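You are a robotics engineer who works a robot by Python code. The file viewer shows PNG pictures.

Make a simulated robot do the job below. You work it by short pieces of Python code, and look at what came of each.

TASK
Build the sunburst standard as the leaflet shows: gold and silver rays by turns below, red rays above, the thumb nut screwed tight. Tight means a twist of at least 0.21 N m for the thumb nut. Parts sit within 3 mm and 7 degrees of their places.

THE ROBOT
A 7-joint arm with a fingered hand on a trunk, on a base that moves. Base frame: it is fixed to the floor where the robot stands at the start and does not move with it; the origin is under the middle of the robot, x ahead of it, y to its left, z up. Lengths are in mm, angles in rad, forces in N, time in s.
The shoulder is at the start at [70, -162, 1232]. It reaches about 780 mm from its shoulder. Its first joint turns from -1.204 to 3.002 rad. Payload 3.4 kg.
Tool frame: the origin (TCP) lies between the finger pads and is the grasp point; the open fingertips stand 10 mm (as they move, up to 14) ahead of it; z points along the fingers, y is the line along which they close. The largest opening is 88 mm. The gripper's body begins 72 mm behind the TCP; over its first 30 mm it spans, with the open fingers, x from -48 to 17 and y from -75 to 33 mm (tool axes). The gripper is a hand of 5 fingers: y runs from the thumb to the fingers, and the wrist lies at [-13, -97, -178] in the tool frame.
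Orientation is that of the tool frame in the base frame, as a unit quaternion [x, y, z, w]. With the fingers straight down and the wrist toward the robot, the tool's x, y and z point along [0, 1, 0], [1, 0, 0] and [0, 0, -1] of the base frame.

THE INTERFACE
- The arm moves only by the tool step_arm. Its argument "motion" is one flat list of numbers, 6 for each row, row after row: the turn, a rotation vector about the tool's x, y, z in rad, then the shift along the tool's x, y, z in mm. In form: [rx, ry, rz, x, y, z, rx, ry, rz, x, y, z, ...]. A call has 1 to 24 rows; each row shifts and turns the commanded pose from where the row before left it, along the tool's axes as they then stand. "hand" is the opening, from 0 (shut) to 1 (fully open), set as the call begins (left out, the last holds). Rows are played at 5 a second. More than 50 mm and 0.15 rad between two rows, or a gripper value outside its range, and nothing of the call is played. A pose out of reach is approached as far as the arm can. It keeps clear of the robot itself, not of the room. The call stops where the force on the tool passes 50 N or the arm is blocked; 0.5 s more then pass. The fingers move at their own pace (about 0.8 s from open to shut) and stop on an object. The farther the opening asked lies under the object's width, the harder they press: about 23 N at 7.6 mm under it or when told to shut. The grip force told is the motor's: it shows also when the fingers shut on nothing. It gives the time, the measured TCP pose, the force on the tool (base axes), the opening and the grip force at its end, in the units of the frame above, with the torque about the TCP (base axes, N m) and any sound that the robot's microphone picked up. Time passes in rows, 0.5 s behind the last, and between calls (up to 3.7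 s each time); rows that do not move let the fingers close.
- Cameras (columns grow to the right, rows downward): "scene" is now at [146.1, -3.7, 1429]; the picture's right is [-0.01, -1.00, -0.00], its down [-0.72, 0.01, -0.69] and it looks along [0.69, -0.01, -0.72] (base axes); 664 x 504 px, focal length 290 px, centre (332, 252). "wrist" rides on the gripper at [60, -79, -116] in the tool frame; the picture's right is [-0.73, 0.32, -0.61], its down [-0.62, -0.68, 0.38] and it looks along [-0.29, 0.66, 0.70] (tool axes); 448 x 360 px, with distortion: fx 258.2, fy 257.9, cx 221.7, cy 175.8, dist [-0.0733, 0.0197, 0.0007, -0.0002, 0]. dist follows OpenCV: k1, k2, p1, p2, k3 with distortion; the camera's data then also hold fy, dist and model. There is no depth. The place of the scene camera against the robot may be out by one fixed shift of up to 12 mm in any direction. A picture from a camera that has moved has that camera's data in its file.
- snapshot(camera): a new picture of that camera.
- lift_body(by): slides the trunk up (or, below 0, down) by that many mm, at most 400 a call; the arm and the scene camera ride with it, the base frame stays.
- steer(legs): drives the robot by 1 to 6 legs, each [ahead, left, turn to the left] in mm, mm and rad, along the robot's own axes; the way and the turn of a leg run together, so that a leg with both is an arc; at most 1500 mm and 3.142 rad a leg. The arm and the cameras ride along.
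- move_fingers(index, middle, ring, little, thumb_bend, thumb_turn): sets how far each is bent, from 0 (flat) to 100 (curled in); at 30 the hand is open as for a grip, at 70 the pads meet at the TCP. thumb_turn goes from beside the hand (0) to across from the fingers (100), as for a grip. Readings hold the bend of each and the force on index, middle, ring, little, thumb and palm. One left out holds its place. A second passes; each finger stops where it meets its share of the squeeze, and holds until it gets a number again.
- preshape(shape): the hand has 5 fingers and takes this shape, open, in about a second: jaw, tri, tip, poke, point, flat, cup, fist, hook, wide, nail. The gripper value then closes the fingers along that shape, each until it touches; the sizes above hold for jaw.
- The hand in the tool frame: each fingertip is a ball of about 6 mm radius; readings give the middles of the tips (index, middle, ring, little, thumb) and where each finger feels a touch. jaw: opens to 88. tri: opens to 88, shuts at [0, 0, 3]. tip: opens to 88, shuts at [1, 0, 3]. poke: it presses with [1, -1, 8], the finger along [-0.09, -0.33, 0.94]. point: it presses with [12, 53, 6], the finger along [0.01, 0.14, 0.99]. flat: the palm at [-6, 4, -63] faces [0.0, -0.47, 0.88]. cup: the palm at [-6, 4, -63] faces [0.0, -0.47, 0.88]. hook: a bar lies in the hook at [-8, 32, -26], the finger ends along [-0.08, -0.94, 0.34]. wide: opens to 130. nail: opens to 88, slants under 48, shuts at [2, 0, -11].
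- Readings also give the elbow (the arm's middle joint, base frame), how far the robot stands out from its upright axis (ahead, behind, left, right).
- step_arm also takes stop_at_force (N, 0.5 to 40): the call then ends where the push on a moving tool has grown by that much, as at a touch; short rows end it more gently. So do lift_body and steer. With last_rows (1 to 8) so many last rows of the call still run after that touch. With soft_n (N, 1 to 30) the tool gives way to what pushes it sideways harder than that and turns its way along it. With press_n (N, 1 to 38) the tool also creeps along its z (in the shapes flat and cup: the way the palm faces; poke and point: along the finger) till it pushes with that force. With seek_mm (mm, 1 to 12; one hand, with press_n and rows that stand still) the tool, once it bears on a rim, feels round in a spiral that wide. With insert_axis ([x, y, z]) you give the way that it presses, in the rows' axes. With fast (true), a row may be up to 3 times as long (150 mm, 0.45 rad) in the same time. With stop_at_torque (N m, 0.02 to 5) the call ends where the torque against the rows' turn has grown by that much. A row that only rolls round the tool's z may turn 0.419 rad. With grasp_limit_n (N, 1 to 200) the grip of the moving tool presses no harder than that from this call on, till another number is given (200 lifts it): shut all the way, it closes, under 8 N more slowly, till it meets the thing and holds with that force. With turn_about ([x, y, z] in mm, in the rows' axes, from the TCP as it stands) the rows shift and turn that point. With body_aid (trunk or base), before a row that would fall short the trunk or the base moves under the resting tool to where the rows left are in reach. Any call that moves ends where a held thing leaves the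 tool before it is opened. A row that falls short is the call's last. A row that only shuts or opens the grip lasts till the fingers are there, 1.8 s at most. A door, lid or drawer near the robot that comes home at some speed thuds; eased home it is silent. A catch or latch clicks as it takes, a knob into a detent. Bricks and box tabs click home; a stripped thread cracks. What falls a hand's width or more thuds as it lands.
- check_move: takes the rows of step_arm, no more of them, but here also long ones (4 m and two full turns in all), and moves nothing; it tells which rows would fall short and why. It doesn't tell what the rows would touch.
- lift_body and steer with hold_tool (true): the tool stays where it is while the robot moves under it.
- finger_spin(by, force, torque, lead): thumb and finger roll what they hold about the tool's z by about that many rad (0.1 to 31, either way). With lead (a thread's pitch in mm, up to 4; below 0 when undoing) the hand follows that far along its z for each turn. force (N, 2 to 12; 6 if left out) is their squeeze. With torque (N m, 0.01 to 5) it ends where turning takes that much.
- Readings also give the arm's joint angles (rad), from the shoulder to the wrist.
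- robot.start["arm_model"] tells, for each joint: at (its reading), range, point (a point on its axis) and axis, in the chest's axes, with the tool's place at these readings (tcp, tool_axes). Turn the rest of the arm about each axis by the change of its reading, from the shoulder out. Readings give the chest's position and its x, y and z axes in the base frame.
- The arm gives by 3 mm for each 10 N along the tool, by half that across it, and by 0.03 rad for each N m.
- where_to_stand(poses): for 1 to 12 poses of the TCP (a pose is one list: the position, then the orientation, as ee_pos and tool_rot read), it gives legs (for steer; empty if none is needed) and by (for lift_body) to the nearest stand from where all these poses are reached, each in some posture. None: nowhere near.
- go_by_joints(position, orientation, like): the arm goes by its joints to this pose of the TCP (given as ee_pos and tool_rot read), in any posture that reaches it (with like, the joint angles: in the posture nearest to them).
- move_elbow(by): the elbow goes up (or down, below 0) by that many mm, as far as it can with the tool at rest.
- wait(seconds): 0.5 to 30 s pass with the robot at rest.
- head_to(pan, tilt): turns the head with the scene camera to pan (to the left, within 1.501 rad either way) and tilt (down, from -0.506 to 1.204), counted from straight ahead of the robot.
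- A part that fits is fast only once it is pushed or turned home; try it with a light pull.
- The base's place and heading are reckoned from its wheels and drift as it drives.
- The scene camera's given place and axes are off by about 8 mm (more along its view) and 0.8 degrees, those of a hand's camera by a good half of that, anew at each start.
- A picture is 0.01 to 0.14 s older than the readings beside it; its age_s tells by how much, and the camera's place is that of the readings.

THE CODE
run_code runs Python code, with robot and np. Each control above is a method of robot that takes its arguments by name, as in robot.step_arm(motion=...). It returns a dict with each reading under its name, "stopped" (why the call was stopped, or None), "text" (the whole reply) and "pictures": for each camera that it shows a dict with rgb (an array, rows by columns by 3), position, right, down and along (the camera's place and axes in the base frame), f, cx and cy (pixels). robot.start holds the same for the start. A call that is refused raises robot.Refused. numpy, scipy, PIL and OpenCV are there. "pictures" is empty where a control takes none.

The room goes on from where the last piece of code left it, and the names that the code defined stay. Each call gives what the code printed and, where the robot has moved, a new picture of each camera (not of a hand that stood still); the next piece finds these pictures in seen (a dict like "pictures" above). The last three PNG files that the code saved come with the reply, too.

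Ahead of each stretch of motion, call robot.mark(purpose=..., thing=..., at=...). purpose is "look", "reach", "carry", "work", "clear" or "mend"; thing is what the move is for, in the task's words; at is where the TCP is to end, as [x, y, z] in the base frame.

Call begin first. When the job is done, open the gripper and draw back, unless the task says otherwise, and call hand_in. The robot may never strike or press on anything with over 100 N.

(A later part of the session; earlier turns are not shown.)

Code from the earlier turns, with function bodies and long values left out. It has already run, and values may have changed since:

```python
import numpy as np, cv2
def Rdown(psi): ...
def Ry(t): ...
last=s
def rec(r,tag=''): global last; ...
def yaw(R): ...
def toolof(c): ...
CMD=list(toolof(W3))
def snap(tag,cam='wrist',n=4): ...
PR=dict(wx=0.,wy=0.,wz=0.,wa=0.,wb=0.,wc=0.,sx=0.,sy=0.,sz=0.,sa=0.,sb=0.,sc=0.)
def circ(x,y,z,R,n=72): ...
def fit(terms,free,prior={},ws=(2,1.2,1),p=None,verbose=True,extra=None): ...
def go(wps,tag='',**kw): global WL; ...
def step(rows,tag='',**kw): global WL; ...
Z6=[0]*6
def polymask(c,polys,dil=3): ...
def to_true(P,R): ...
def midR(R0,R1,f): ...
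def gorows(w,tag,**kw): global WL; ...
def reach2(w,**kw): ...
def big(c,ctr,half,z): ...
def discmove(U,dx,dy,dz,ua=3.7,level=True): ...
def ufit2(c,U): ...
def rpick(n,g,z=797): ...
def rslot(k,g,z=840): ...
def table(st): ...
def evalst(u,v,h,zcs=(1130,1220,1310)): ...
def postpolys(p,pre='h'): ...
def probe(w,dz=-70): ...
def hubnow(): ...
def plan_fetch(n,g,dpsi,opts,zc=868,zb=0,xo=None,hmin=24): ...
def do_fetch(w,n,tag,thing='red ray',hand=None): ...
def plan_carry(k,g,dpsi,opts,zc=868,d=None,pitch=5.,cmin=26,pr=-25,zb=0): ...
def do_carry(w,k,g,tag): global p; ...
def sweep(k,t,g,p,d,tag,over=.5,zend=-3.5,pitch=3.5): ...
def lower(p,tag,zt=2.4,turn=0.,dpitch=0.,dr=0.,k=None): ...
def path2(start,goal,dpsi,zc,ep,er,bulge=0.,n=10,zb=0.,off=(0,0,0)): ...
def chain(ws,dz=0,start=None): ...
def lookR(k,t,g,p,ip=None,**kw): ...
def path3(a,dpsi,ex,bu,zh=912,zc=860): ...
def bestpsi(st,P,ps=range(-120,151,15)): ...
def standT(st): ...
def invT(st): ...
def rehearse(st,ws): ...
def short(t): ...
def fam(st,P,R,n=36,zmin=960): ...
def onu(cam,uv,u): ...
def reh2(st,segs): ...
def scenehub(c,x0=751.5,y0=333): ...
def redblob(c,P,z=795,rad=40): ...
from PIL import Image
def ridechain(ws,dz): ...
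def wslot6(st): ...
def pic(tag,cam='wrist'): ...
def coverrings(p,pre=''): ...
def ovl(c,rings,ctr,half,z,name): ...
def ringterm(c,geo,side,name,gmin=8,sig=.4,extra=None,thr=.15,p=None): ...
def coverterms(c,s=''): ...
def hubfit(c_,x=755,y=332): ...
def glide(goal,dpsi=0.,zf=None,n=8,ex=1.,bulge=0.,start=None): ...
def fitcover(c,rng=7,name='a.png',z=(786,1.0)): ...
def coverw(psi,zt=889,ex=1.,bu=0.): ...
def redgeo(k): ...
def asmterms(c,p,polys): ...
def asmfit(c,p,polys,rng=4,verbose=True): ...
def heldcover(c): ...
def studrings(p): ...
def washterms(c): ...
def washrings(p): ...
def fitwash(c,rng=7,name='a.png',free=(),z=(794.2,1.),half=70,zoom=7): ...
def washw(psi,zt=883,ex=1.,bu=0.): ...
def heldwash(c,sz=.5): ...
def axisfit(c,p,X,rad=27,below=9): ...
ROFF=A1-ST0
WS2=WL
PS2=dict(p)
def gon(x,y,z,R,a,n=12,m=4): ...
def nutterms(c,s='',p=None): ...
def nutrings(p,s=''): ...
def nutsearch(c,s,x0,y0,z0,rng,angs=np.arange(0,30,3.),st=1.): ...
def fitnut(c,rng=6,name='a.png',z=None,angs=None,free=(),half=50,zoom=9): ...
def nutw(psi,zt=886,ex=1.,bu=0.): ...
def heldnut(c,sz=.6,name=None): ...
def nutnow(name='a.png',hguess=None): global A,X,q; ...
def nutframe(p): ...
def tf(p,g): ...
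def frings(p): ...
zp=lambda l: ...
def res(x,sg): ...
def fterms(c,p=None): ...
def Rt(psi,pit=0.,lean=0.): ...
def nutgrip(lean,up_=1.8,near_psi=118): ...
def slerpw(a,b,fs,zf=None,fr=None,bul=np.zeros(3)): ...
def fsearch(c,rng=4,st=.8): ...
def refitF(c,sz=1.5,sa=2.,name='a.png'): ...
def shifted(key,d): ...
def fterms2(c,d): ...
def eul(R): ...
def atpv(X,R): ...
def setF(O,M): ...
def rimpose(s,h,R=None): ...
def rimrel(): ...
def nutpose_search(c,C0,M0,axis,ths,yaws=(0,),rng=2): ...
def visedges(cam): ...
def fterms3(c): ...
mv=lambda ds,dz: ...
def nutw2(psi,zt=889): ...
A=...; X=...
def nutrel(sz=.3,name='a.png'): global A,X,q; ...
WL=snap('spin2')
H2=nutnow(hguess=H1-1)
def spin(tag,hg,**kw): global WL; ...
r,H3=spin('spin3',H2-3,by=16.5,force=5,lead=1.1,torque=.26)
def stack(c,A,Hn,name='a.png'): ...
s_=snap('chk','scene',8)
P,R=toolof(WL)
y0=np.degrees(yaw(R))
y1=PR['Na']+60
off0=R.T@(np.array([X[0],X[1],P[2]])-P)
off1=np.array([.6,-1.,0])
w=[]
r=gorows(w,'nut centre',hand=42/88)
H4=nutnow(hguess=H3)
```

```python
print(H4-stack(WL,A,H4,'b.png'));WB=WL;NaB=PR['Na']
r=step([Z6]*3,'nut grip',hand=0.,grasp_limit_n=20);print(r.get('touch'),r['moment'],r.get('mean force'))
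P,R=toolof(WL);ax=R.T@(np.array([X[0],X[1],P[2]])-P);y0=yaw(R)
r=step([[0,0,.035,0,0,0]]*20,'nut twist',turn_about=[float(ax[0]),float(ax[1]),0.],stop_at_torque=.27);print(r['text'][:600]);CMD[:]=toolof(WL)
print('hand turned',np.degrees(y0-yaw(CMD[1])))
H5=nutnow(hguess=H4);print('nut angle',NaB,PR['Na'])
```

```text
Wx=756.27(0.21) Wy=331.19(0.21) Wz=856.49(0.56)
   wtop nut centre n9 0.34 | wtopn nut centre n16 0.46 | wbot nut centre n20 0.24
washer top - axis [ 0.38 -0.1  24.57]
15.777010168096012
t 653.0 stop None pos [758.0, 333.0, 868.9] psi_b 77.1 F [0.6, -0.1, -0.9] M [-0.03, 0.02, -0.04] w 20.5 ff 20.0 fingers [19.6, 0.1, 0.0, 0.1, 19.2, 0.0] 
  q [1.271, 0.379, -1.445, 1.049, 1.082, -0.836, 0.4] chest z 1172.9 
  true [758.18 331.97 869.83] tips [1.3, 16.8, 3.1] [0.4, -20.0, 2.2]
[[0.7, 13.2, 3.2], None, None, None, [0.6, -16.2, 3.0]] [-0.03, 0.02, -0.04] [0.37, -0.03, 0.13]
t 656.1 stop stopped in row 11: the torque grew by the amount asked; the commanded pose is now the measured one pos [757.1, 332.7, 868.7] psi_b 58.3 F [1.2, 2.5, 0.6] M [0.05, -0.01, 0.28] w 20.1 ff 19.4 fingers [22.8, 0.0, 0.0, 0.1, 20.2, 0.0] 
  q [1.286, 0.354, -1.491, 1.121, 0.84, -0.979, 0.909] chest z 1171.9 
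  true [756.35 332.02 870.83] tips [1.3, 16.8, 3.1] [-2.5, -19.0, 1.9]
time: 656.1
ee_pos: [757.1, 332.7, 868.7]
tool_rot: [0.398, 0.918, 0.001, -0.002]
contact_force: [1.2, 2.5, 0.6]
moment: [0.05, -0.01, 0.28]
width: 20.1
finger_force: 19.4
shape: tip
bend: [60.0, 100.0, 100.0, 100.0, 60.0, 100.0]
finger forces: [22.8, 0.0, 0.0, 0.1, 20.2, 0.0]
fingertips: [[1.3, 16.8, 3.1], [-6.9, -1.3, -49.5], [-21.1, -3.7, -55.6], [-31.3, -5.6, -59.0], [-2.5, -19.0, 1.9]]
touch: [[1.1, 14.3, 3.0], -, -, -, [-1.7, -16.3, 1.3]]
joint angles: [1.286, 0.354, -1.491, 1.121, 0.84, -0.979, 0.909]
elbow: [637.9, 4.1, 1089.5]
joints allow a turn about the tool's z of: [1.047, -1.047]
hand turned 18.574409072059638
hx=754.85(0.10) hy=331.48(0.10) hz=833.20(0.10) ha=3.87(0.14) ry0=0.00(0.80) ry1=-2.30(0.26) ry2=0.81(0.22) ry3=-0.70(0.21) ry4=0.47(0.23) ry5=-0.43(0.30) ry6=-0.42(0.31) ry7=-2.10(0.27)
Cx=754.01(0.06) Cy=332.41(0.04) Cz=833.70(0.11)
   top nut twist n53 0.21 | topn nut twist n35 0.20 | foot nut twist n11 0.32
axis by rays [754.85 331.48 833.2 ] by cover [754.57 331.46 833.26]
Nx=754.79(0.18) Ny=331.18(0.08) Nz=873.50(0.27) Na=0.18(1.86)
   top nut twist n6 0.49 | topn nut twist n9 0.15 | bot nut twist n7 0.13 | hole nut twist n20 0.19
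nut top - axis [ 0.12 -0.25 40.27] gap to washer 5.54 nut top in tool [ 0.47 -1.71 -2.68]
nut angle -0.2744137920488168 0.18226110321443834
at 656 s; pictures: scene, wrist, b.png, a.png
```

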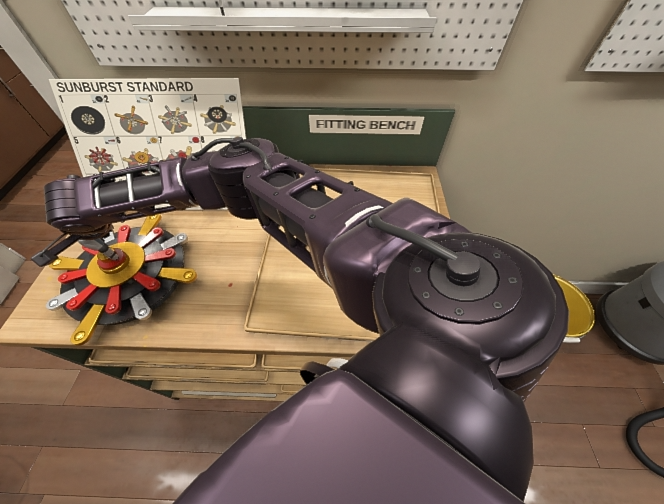

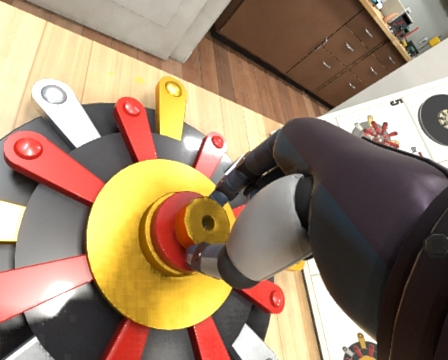

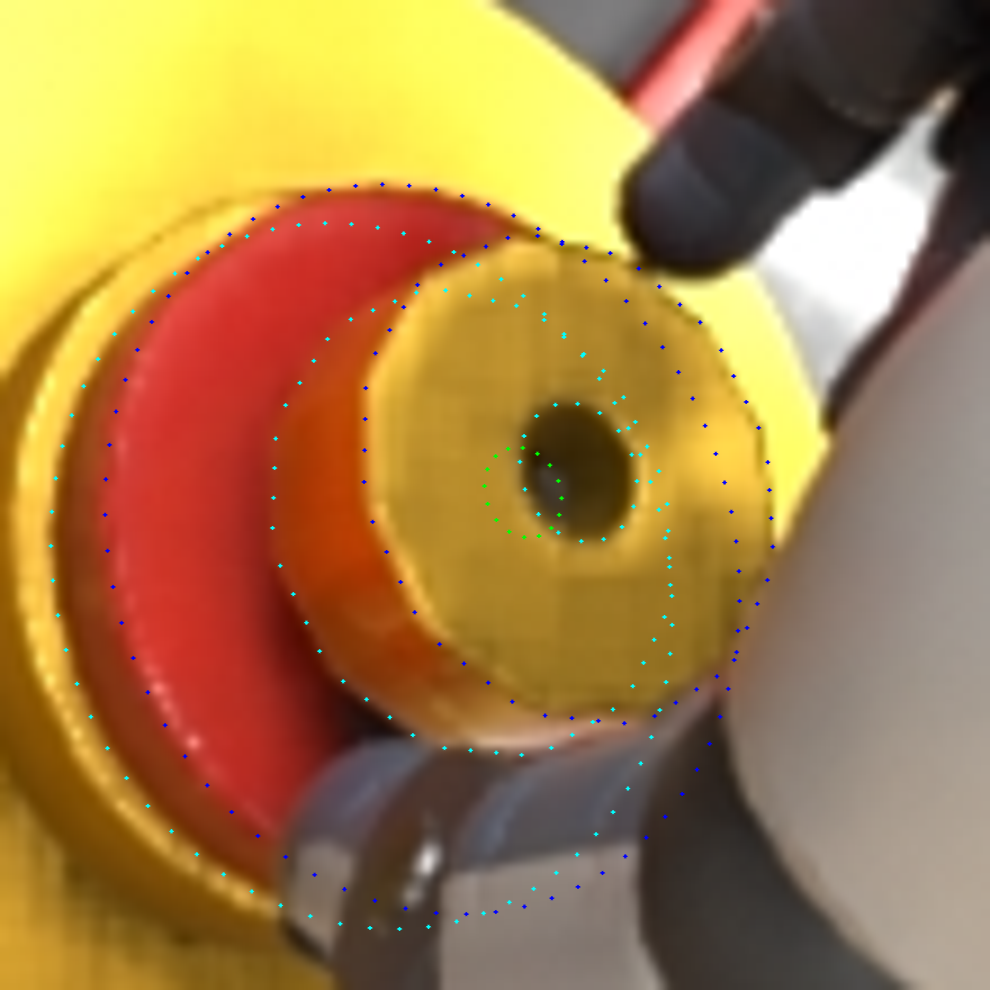

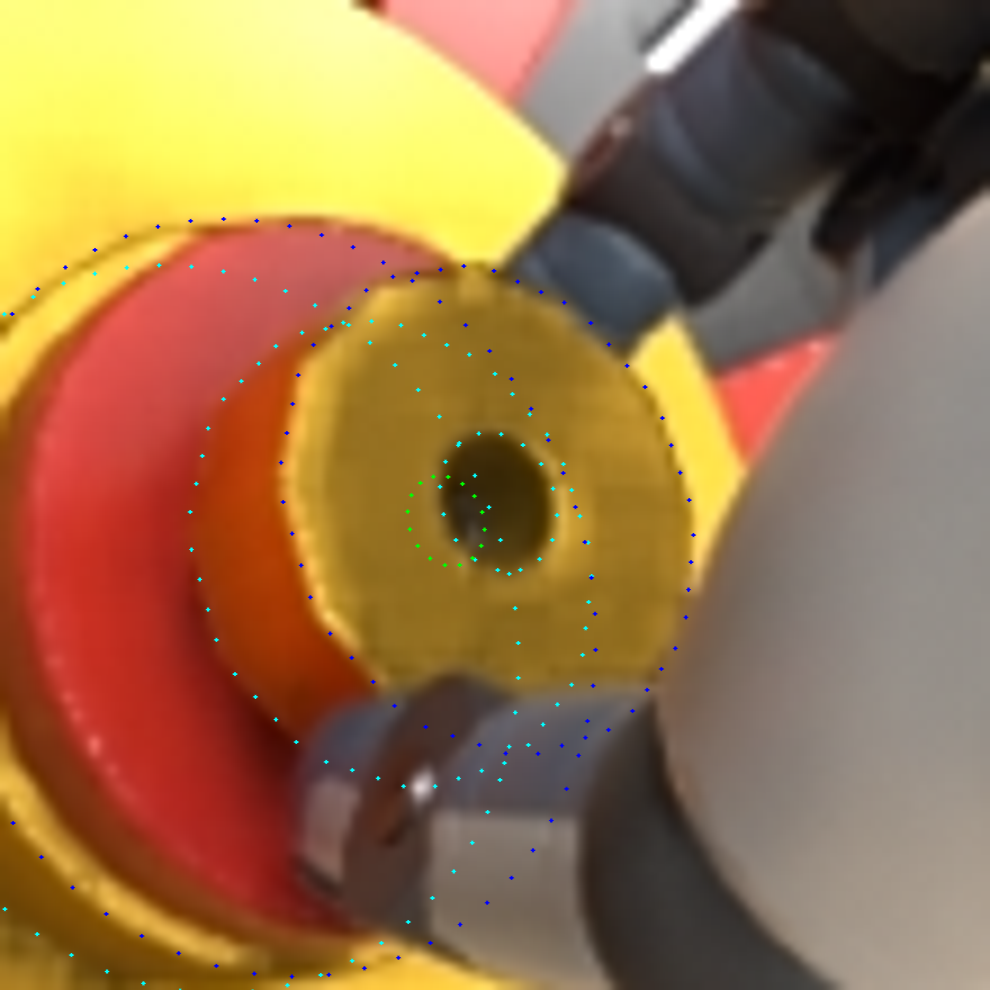

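```python
P,R=CMD;Rg=Rdown(np.radians(55))
robot.mark(purpose='clear',thing='thumb nut',at=[756.5,333.,895.])
w=[(P,R),(P+[0,0,.5],R),(P+[0,0,7],R),(P+[0,.3,16],midR(R,Rg,.5)),(P+[0,.7,24],Rg)]
r=gorows(w,'nut clear',hand=52/88);print(r.get('touch'))
H6=nutnow(hguess=H5,name='b.png');print(H6-stack(WL,A,H6,'a.png'))
print('before the nut, same method:');p_=dict(PS2);A1,A2,q_=axisfit(WS2,p_,np.array([756,332.8,856.]));Aw=(A1-ROFF+A2)/2
sv=dict(PR);stack(WS2,Aw,H6,'c.png');PR.update(sv)
```

```text
t 658.4 stop None pos [756.8, 333.9, 894.5] psi_b 69.7 F [0.3, -0.5, -0.5] M [-0.02, 0.0, 0.01] w 53.0 ff 0.0 fingers [0.1, 0.0, 0.1, 0.0, 0.0, 0.0] 
  q [1.321, 0.394, -1.464, 1.136, 0.988, -0.929, 0.632] chest z 1171.9 
  true [757.22 334.05 893.09] tips [0.6, 32.2, 4.1] [0.3, -33.4, 2.1]
  err [ 0.87  1.33 -1.74]
None
hx=755.39(0.12) hy=333.66(0.11) hz=830.87(0.12) ha=3.89(0.14) ry0=-0.97(0.46) ry1=-2.30(0.26) ry2=0.55(0.23) ry3=-1.06(0.23) ry4=0.14(0.24) ry5=0.46(0.28) ry6=0.10(0.32) ry7=-2.04(0.27)
Cx=754.85(0.07) Cy=334.45(0.05) Cz=831.31(0.12)
   top nut clear n67 0.15 | topn nut clear n35 0.13 | foot nut clear n8 0.25
axis by rays [755.39 333.66 830.87] by cover [755.41 333.5  830.86]
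Nx=755.57(0.16) Ny=333.42(0.08) Nz=871.50(0.27) Na=1.80(1.39)
   top nut clear n22 0.21 | topn nut clear n15 0.33 | bot nut clear n13 0.11 | hole nut clear n20 0.30
nut top - axis [ 0.22 -0.11 40.64] gap to washer 5.91 nut top in tool [ 1.01 -1.53 21.58]
Wx=755.74(0.22) Wy=333.54(0.15) Wz=855.71(0.59)
   wtop nut clear n10 0.46 | wtopn nut clear n17 0.16 | wbot nut clear n23 0.23
washer top - axis [ 0.38  0.01 24.85]
15.791043668829502
before the nut, same method:
hx=756.03(0.12) hy=332.71(0.11) hz=832.62(0.11) ha=4.19(0.14) ry0=0.00(0.80) ry1=-2.18(0.28) ry2=1.05(0.23) ry3=-0.49(0.23) ry4=-0.48(0.23) ry5=0.52(0.28) ry6=0.16(0.33) ry7=-1.81(0.27)
Cx=755.40(0.07) Cy=333.52(0.05) Cz=833.14(0.12)
   top washer clear n63 0.11 | topn washer clear n36 0.15 | foot washer clear n9 0.13
axis by rays [756.03 332.71 832.62] by cover [755.96 332.57 832.7 ]
Wx=755.88(0.21) Wy=332.72(0.16) Wz=856.31(0.57)
   wtop washer clear n10 0.33 | wtopn washer clear n18 0.13 | wbot washer clear n22 0.16
washer top - axis [-0.08  0.12 23.65]
at 658 s; pictures: scene, wrist, b.png, a.png, c.png
```

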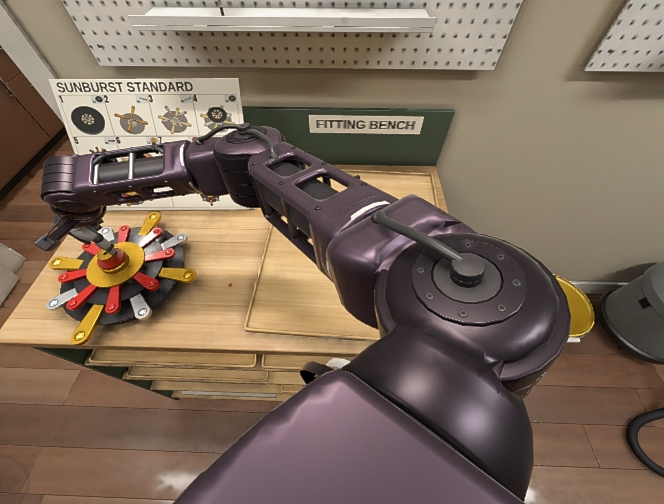

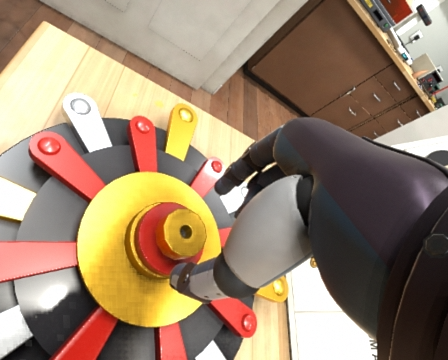

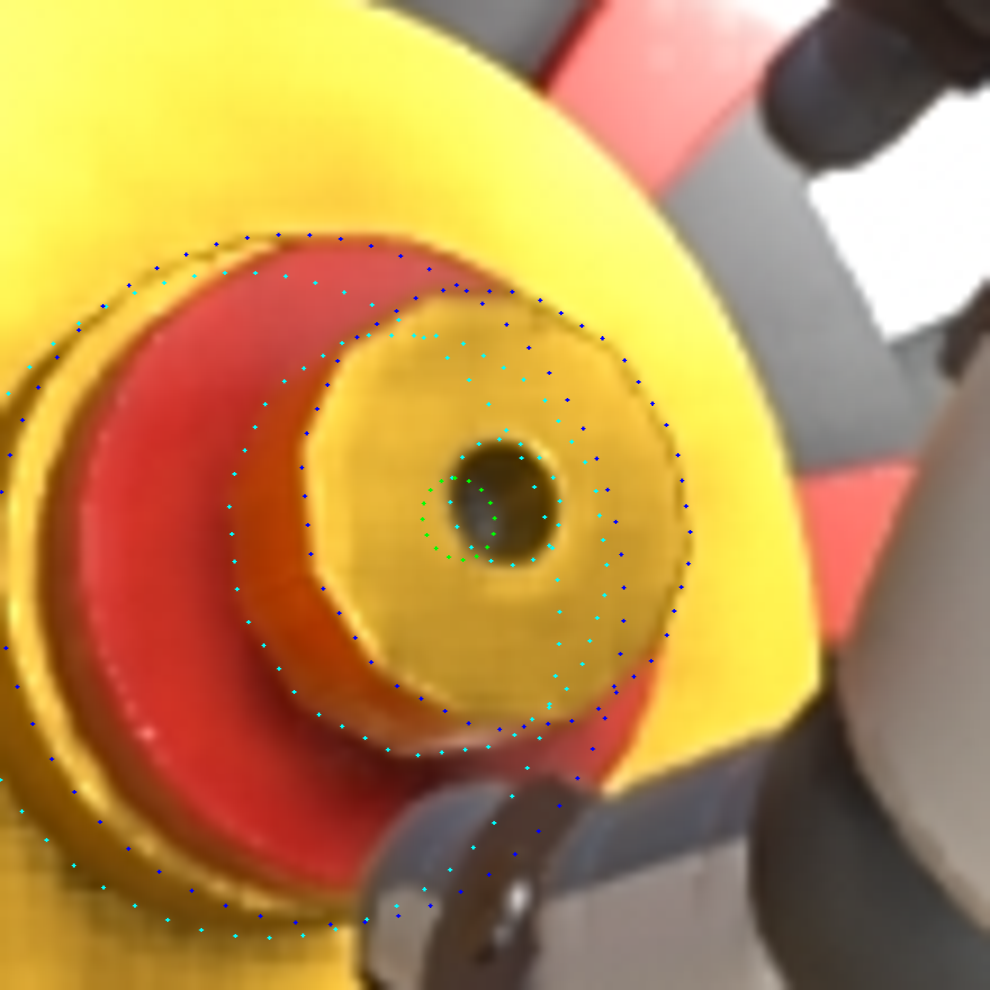

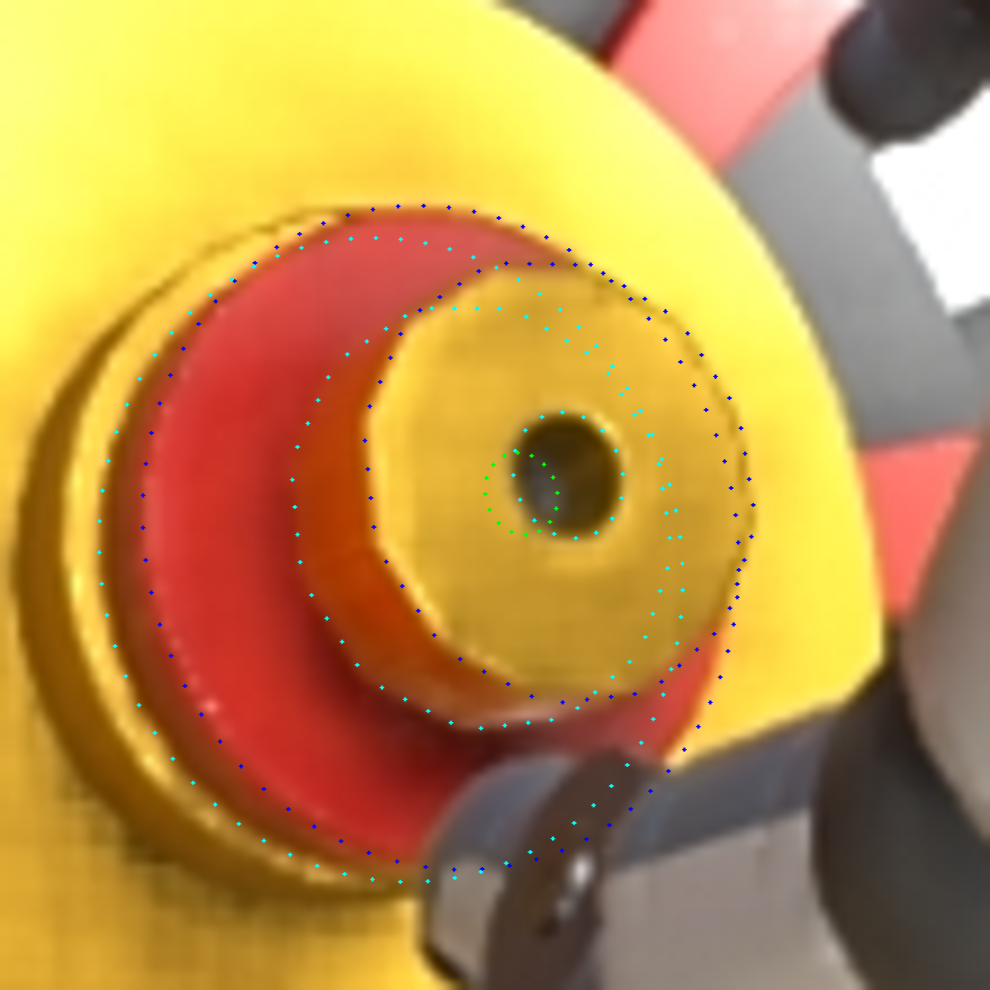

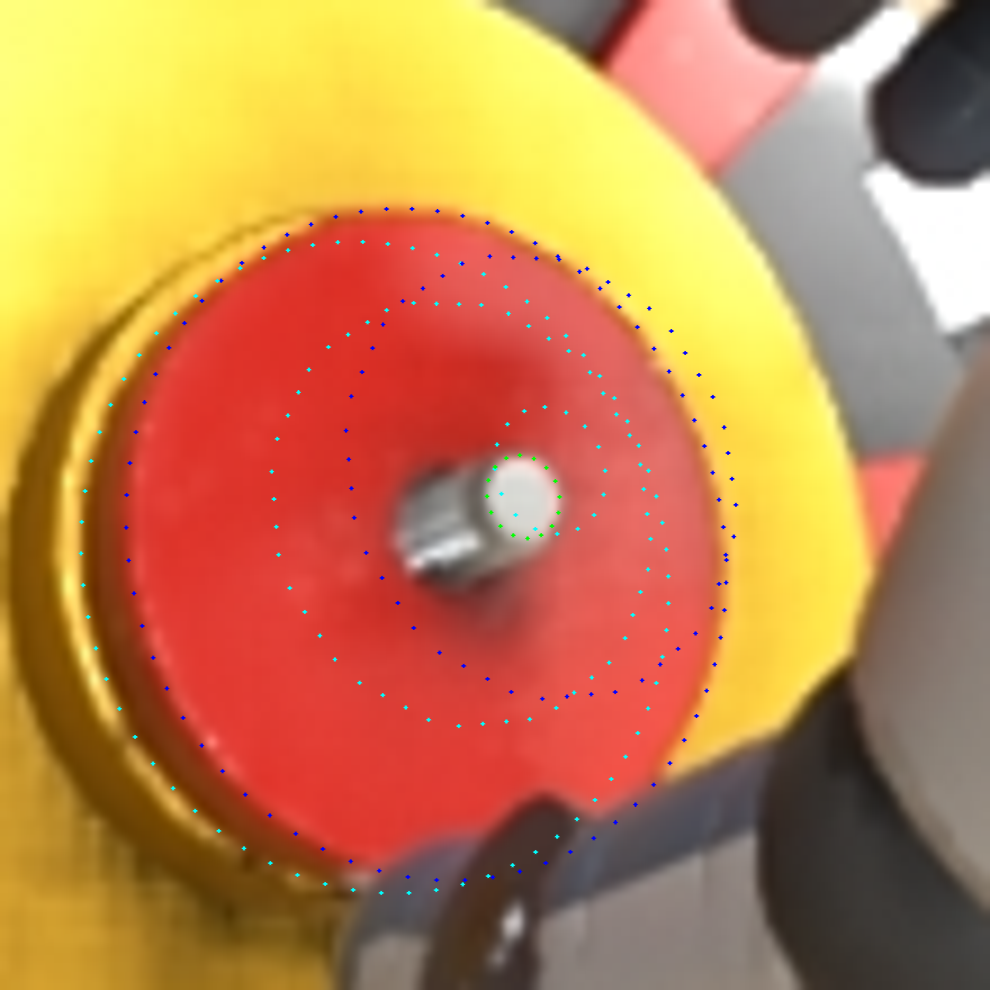

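```python
y0=yaw(CMD[1]);print(np.degrees(y0))
P0=CMD[0].copy()
for goalP,dps in [([690,150,960],-20),([680,130,960],-35),([660,110,970],-40)]:
    goal=(np.array(goalP,float),Rdown(y0+np.radians(dps)))
    w=glide(goal,np.radians(dps),zf=lambda f:P0[2]+(goalP[2]-P0[2])*(1-(1-f)**2.5),ex=1.5)
    print(goalP,dps,reach2(w))
c=snap('pre_clear','scene',4)
Image.fromarray(c['rgb']).resize((1328,1008),Image.BICUBIC).save('/tmp/pre_clear.png')
```

```text
55.0
[690, 150, 960] -20 (6, 'every row is in reach')
[680, 130, 960] -35 (7, 'every row is in reach')
[660, 110, 970] -40 (8, 'every row is in reach')
at 658 s; pictures: scene, wrist, pre_clear.png
```

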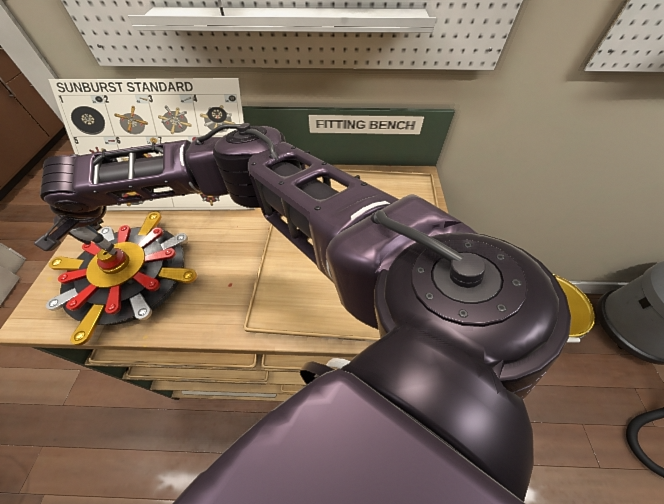

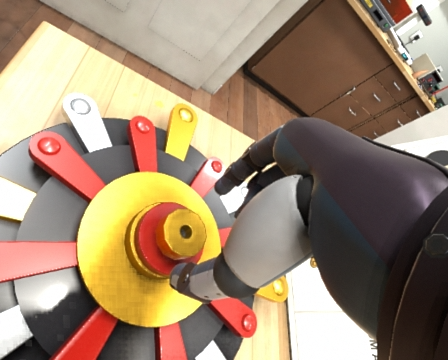

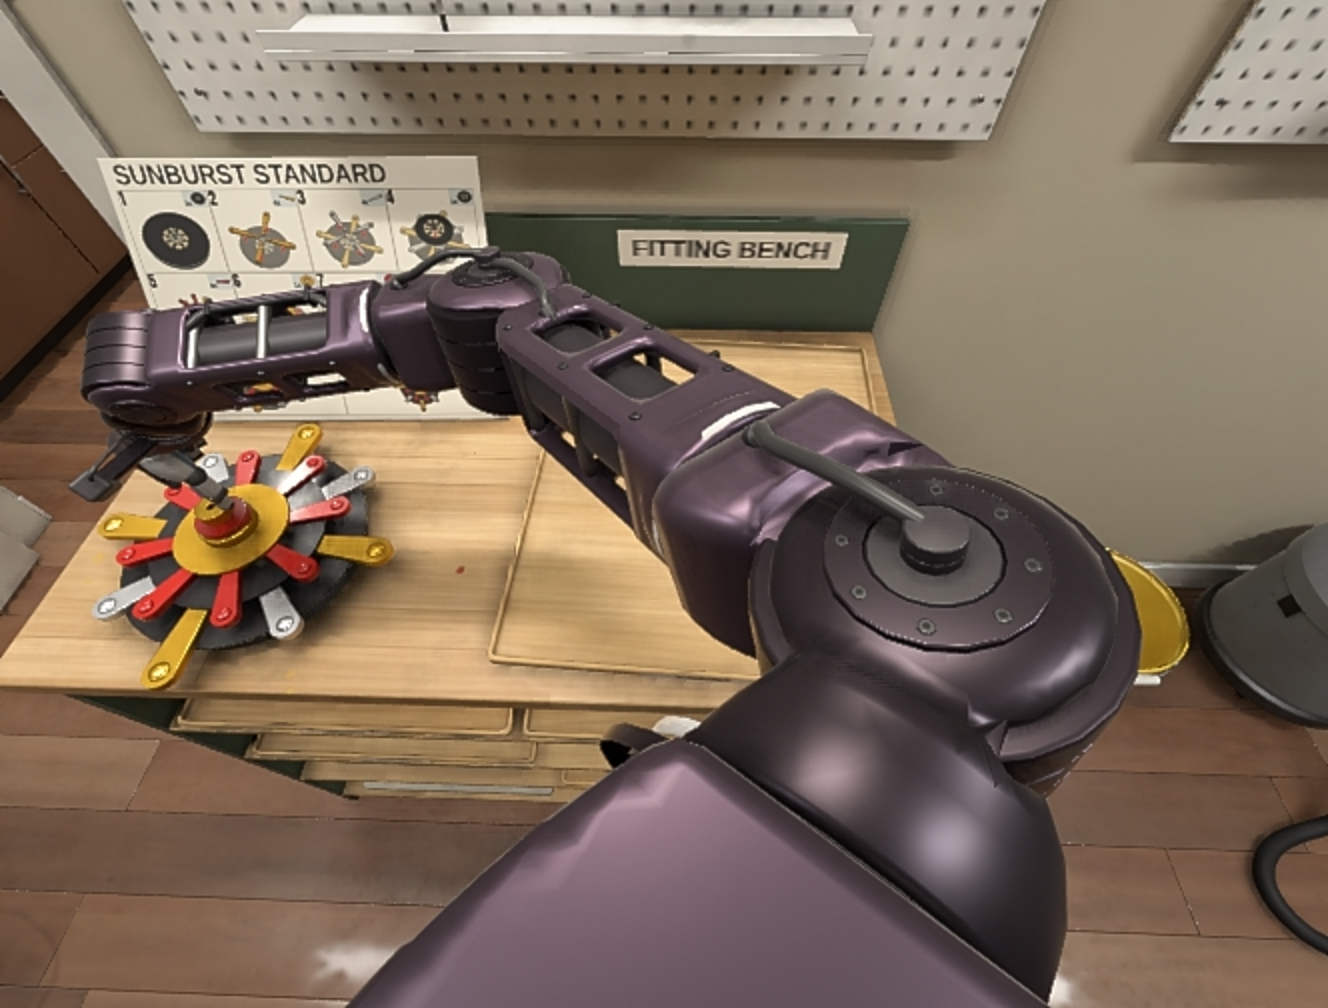

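```python
print('elbow',last.get('elbow'))
goalP=[690,130,960];dps=-20
goal=(np.array(goalP,float),Rdown(y0+np.radians(dps)))
w=glide(goal,np.radians(dps),zf=lambda f:P0[2]+(goalP[2]-P0[2])*(1-(1-f)**2.5),ex=1.5)
print(reach2(w))
robot.mark(purpose='clear',thing='thumb nut',at=goalP)
r=go(w,'final_clear',hand=1)
print(r['stopped']);print(r['text'][:900])
c=snap('final','scene',6)
Image.fromarray(c['rgb'][60:370,0:330]).resize((1320,1240),Image.BICUBIC).save('/tmp/final.png')
```

```text
elbow [650.4, -6.6, 1102.8]
(7, 'every row is in reach')
t 660.3 stop None pos [688.1, 131.4, 957.7] psi_b 49.5 F [0.2, -0.3, -1.0] M [-0.03, -0.01, -0.03] w 84.0 ff 0.0 fingers [0.0, 0.0, 0.0, 0.0, 0.1, 0.1] 
  q [1.583, 1.004, -1.719, 2.206, 0.845, -1.326, 1.429] chest z 1170.6 
  true [688.78 129.34 958.47] err [-1.22 -0.66 -1.53] rot mrad [-0.52 -5.05 -8.22] tips [0.3, 45.8, 3.0] [0.3, -50.4, 1.7]
None
time: 660.3
ee_pos: [688.1, 131.4, 957.7]
tool_rot: [0.467, 0.884, 0.001, 0.003]
contact_force: [0.2, -0.3, -1.0]
moment: [-0.03, -0.01, -0.03]
width: 84.0
finger_force: 0.0
shape: tip
bend: [33.0, 93.0, 95.0, 96.0, 33.0, 98.0]
finger forces: [0.0, 0.0, 0.0, 0.0, 0.1, 0.1]
fingertips: [[0.3, 45.8, 3.0], [-7.1, -2.3, -39.8], [-20.4, -6.0, -46.4], [-31.1, -7.3, -52.3], [0.3, -50.4, 1.7]]
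joint angles: [1.583, 1.004, -1.719, 2.206, 0.845, -1.326, 1.429]
elbow: [672.5, -185.9, 1170.4]
joints allow a turn about the tool's z of: [1.745, -2.443]
trunk travel left (down, up): [-657.0, 283.0]
robot x, y, heading: [214.7, -43.8, 0.708]
stands out: [531.0, 261.0, 261.0, 473.0]
chest position: [212.8, -47.3, 1170.6]
chest axes: [[0.7617, 0.6479, -0.0007], [-0.6479, 0.7617, 0.0018], [0.0017, -0.0009, 1.0]]
head pan, tilt: [-0.948, 0.951]
at 660 s; pictures: scene, wrist, final.png
```

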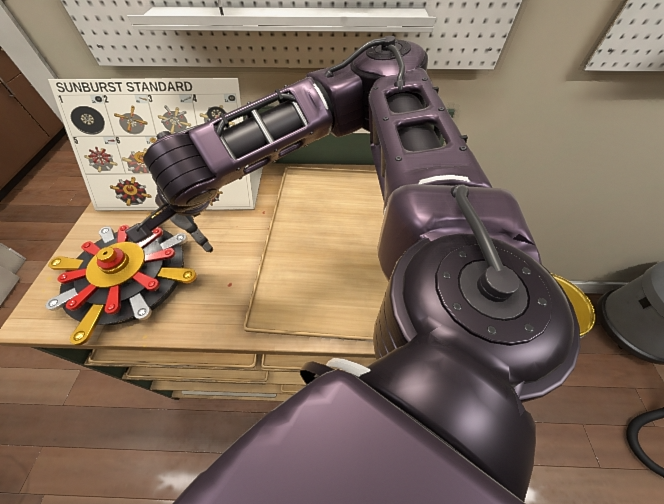

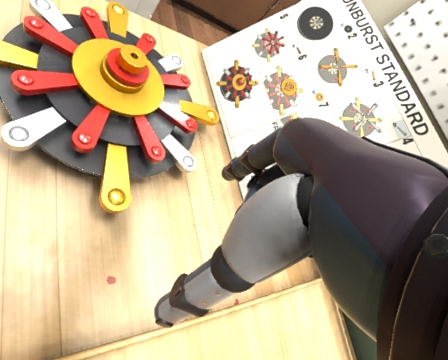

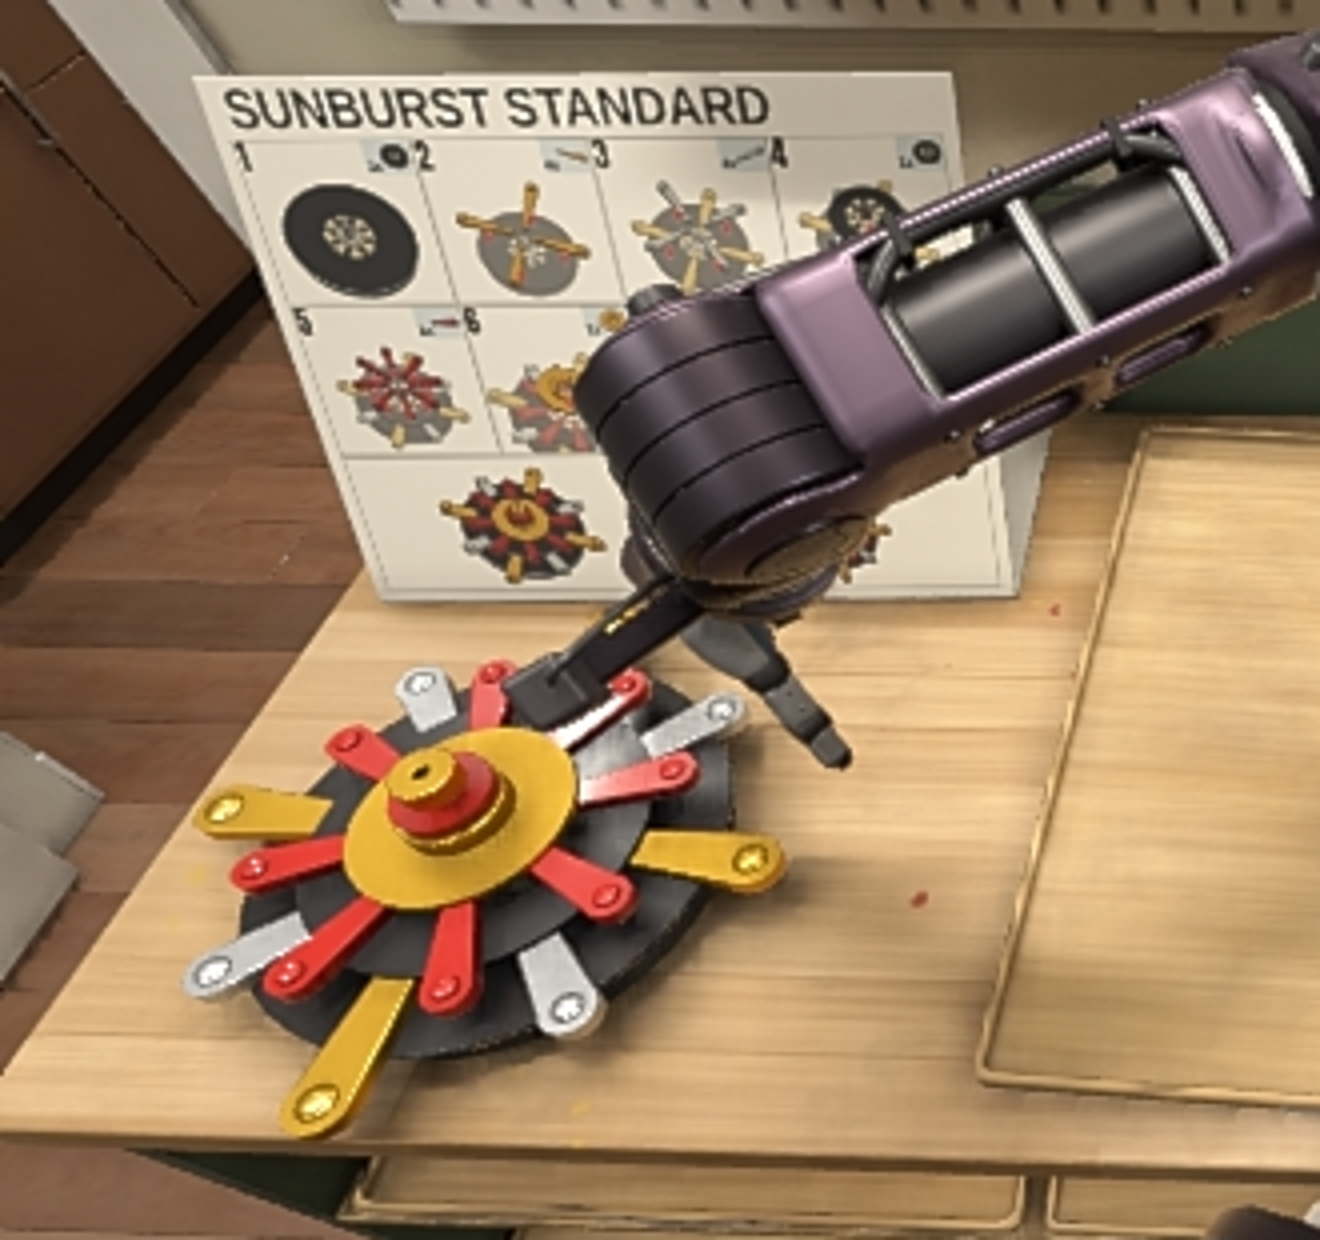

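```python
cw=snap('final_w','wrist',12)
Image.fromarray(cw['rgb'][20:130,65:185]).resize((1200,1100),Image.BICUBIC).save('/tmp/final_nut.png')
Image.fromarray(cw['rgb'][0:220,0:330]).resize((1320,880),Image.BICUBIC).save('/tmp/final_w.png')
Image.fromarray(robot.start['pictures']['scene']['rgb']).resize((1328,1008),Image.BICUBIC).save('/tmp/start.png')
```

```text
at 660 s; pictures: final_nut.png, final_w.png, start.png
```

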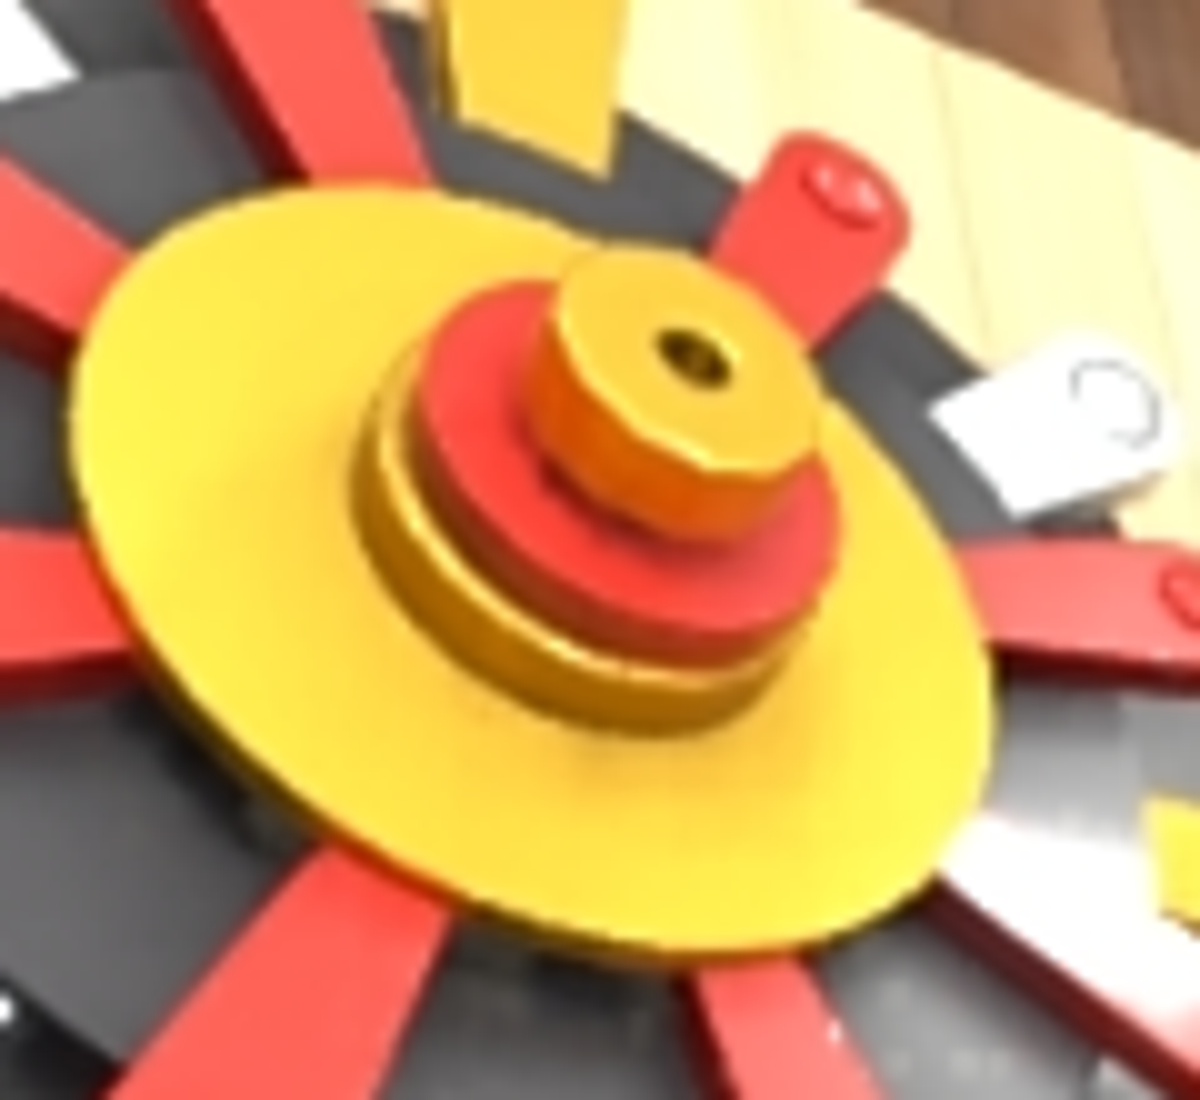

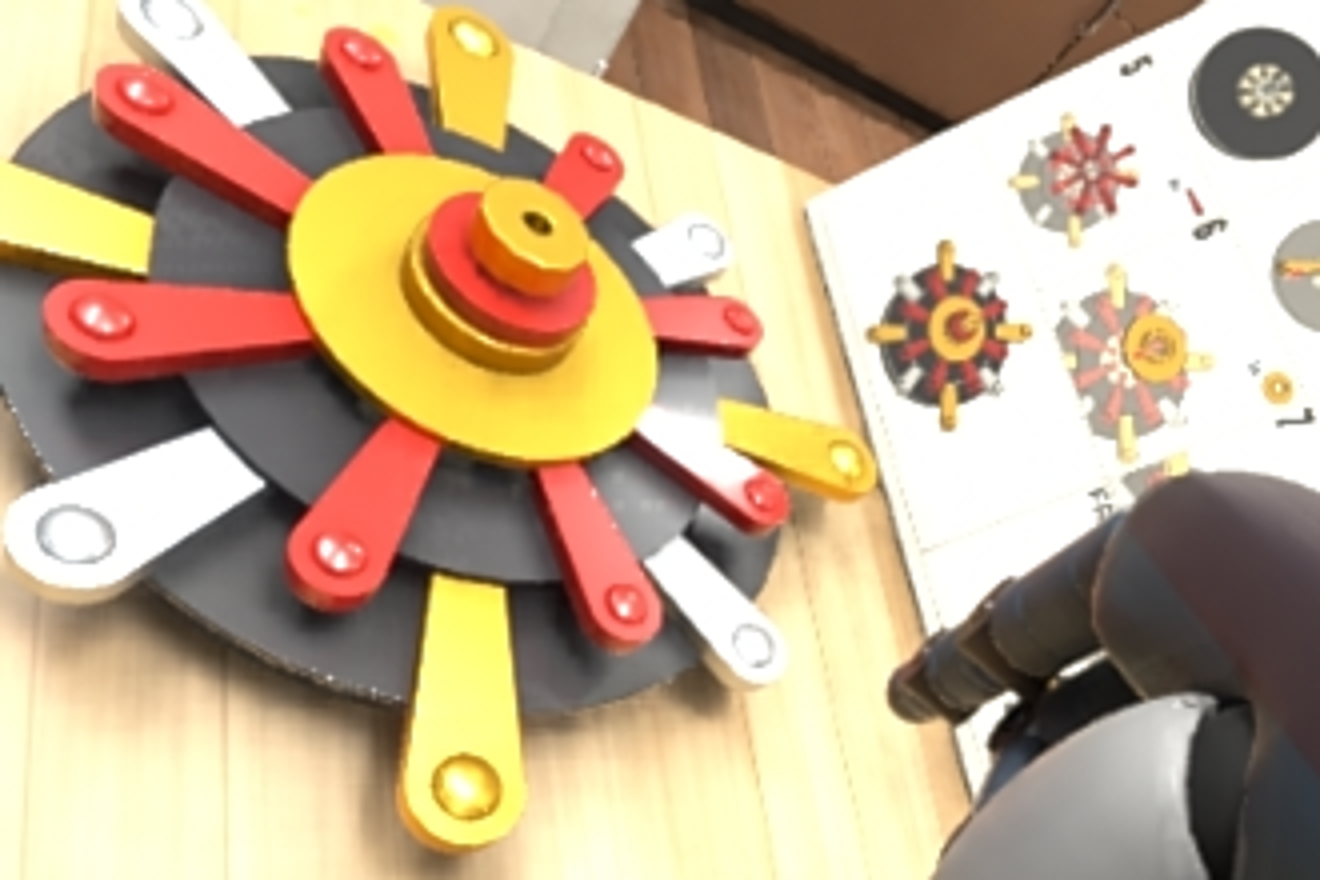

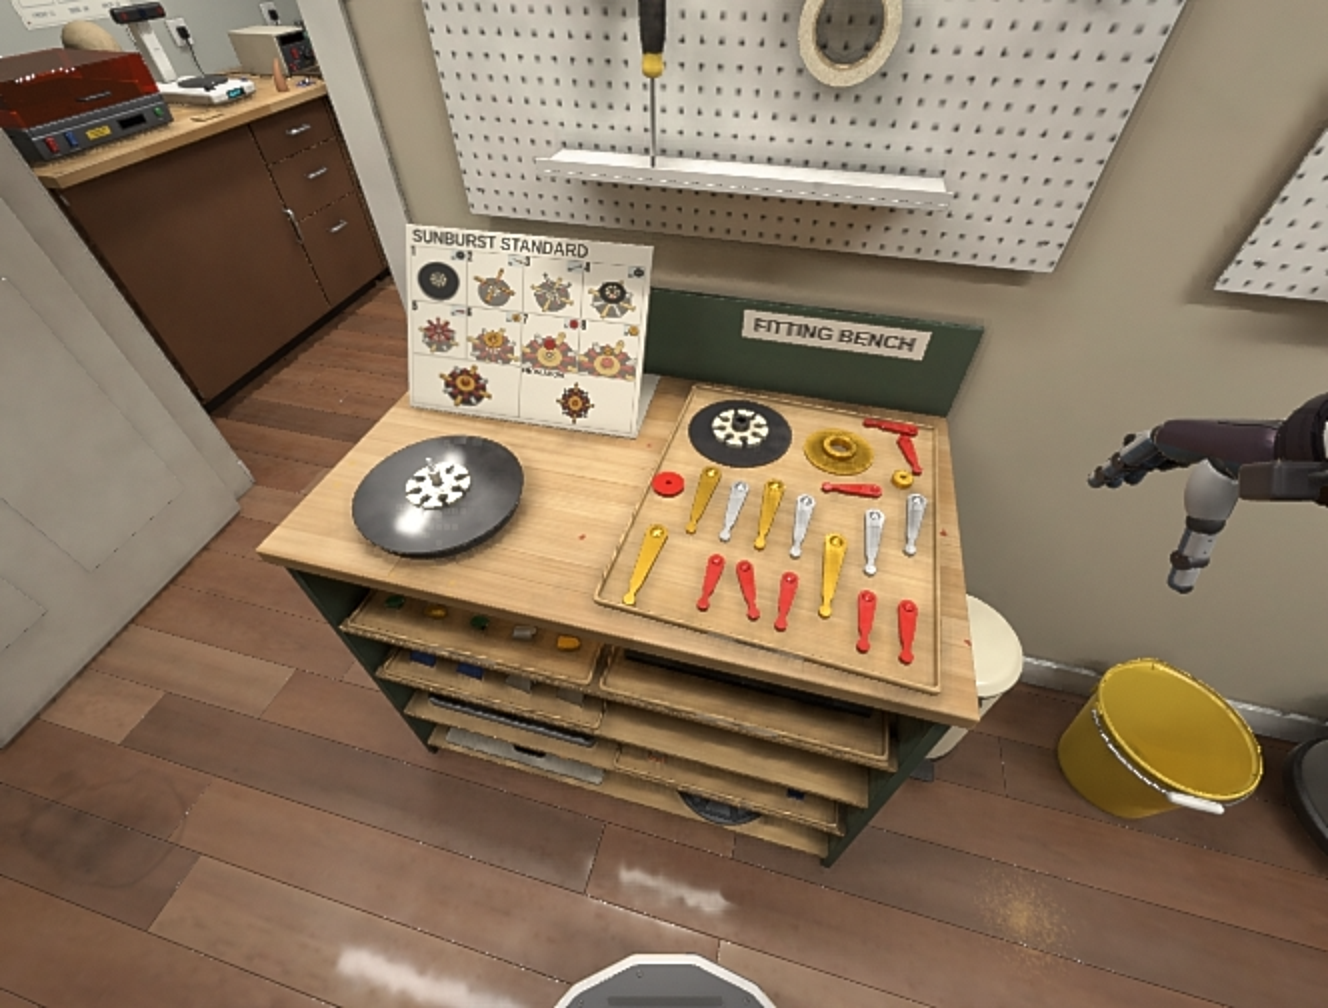

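Request:
hand_in()

```text
Handed in.
```

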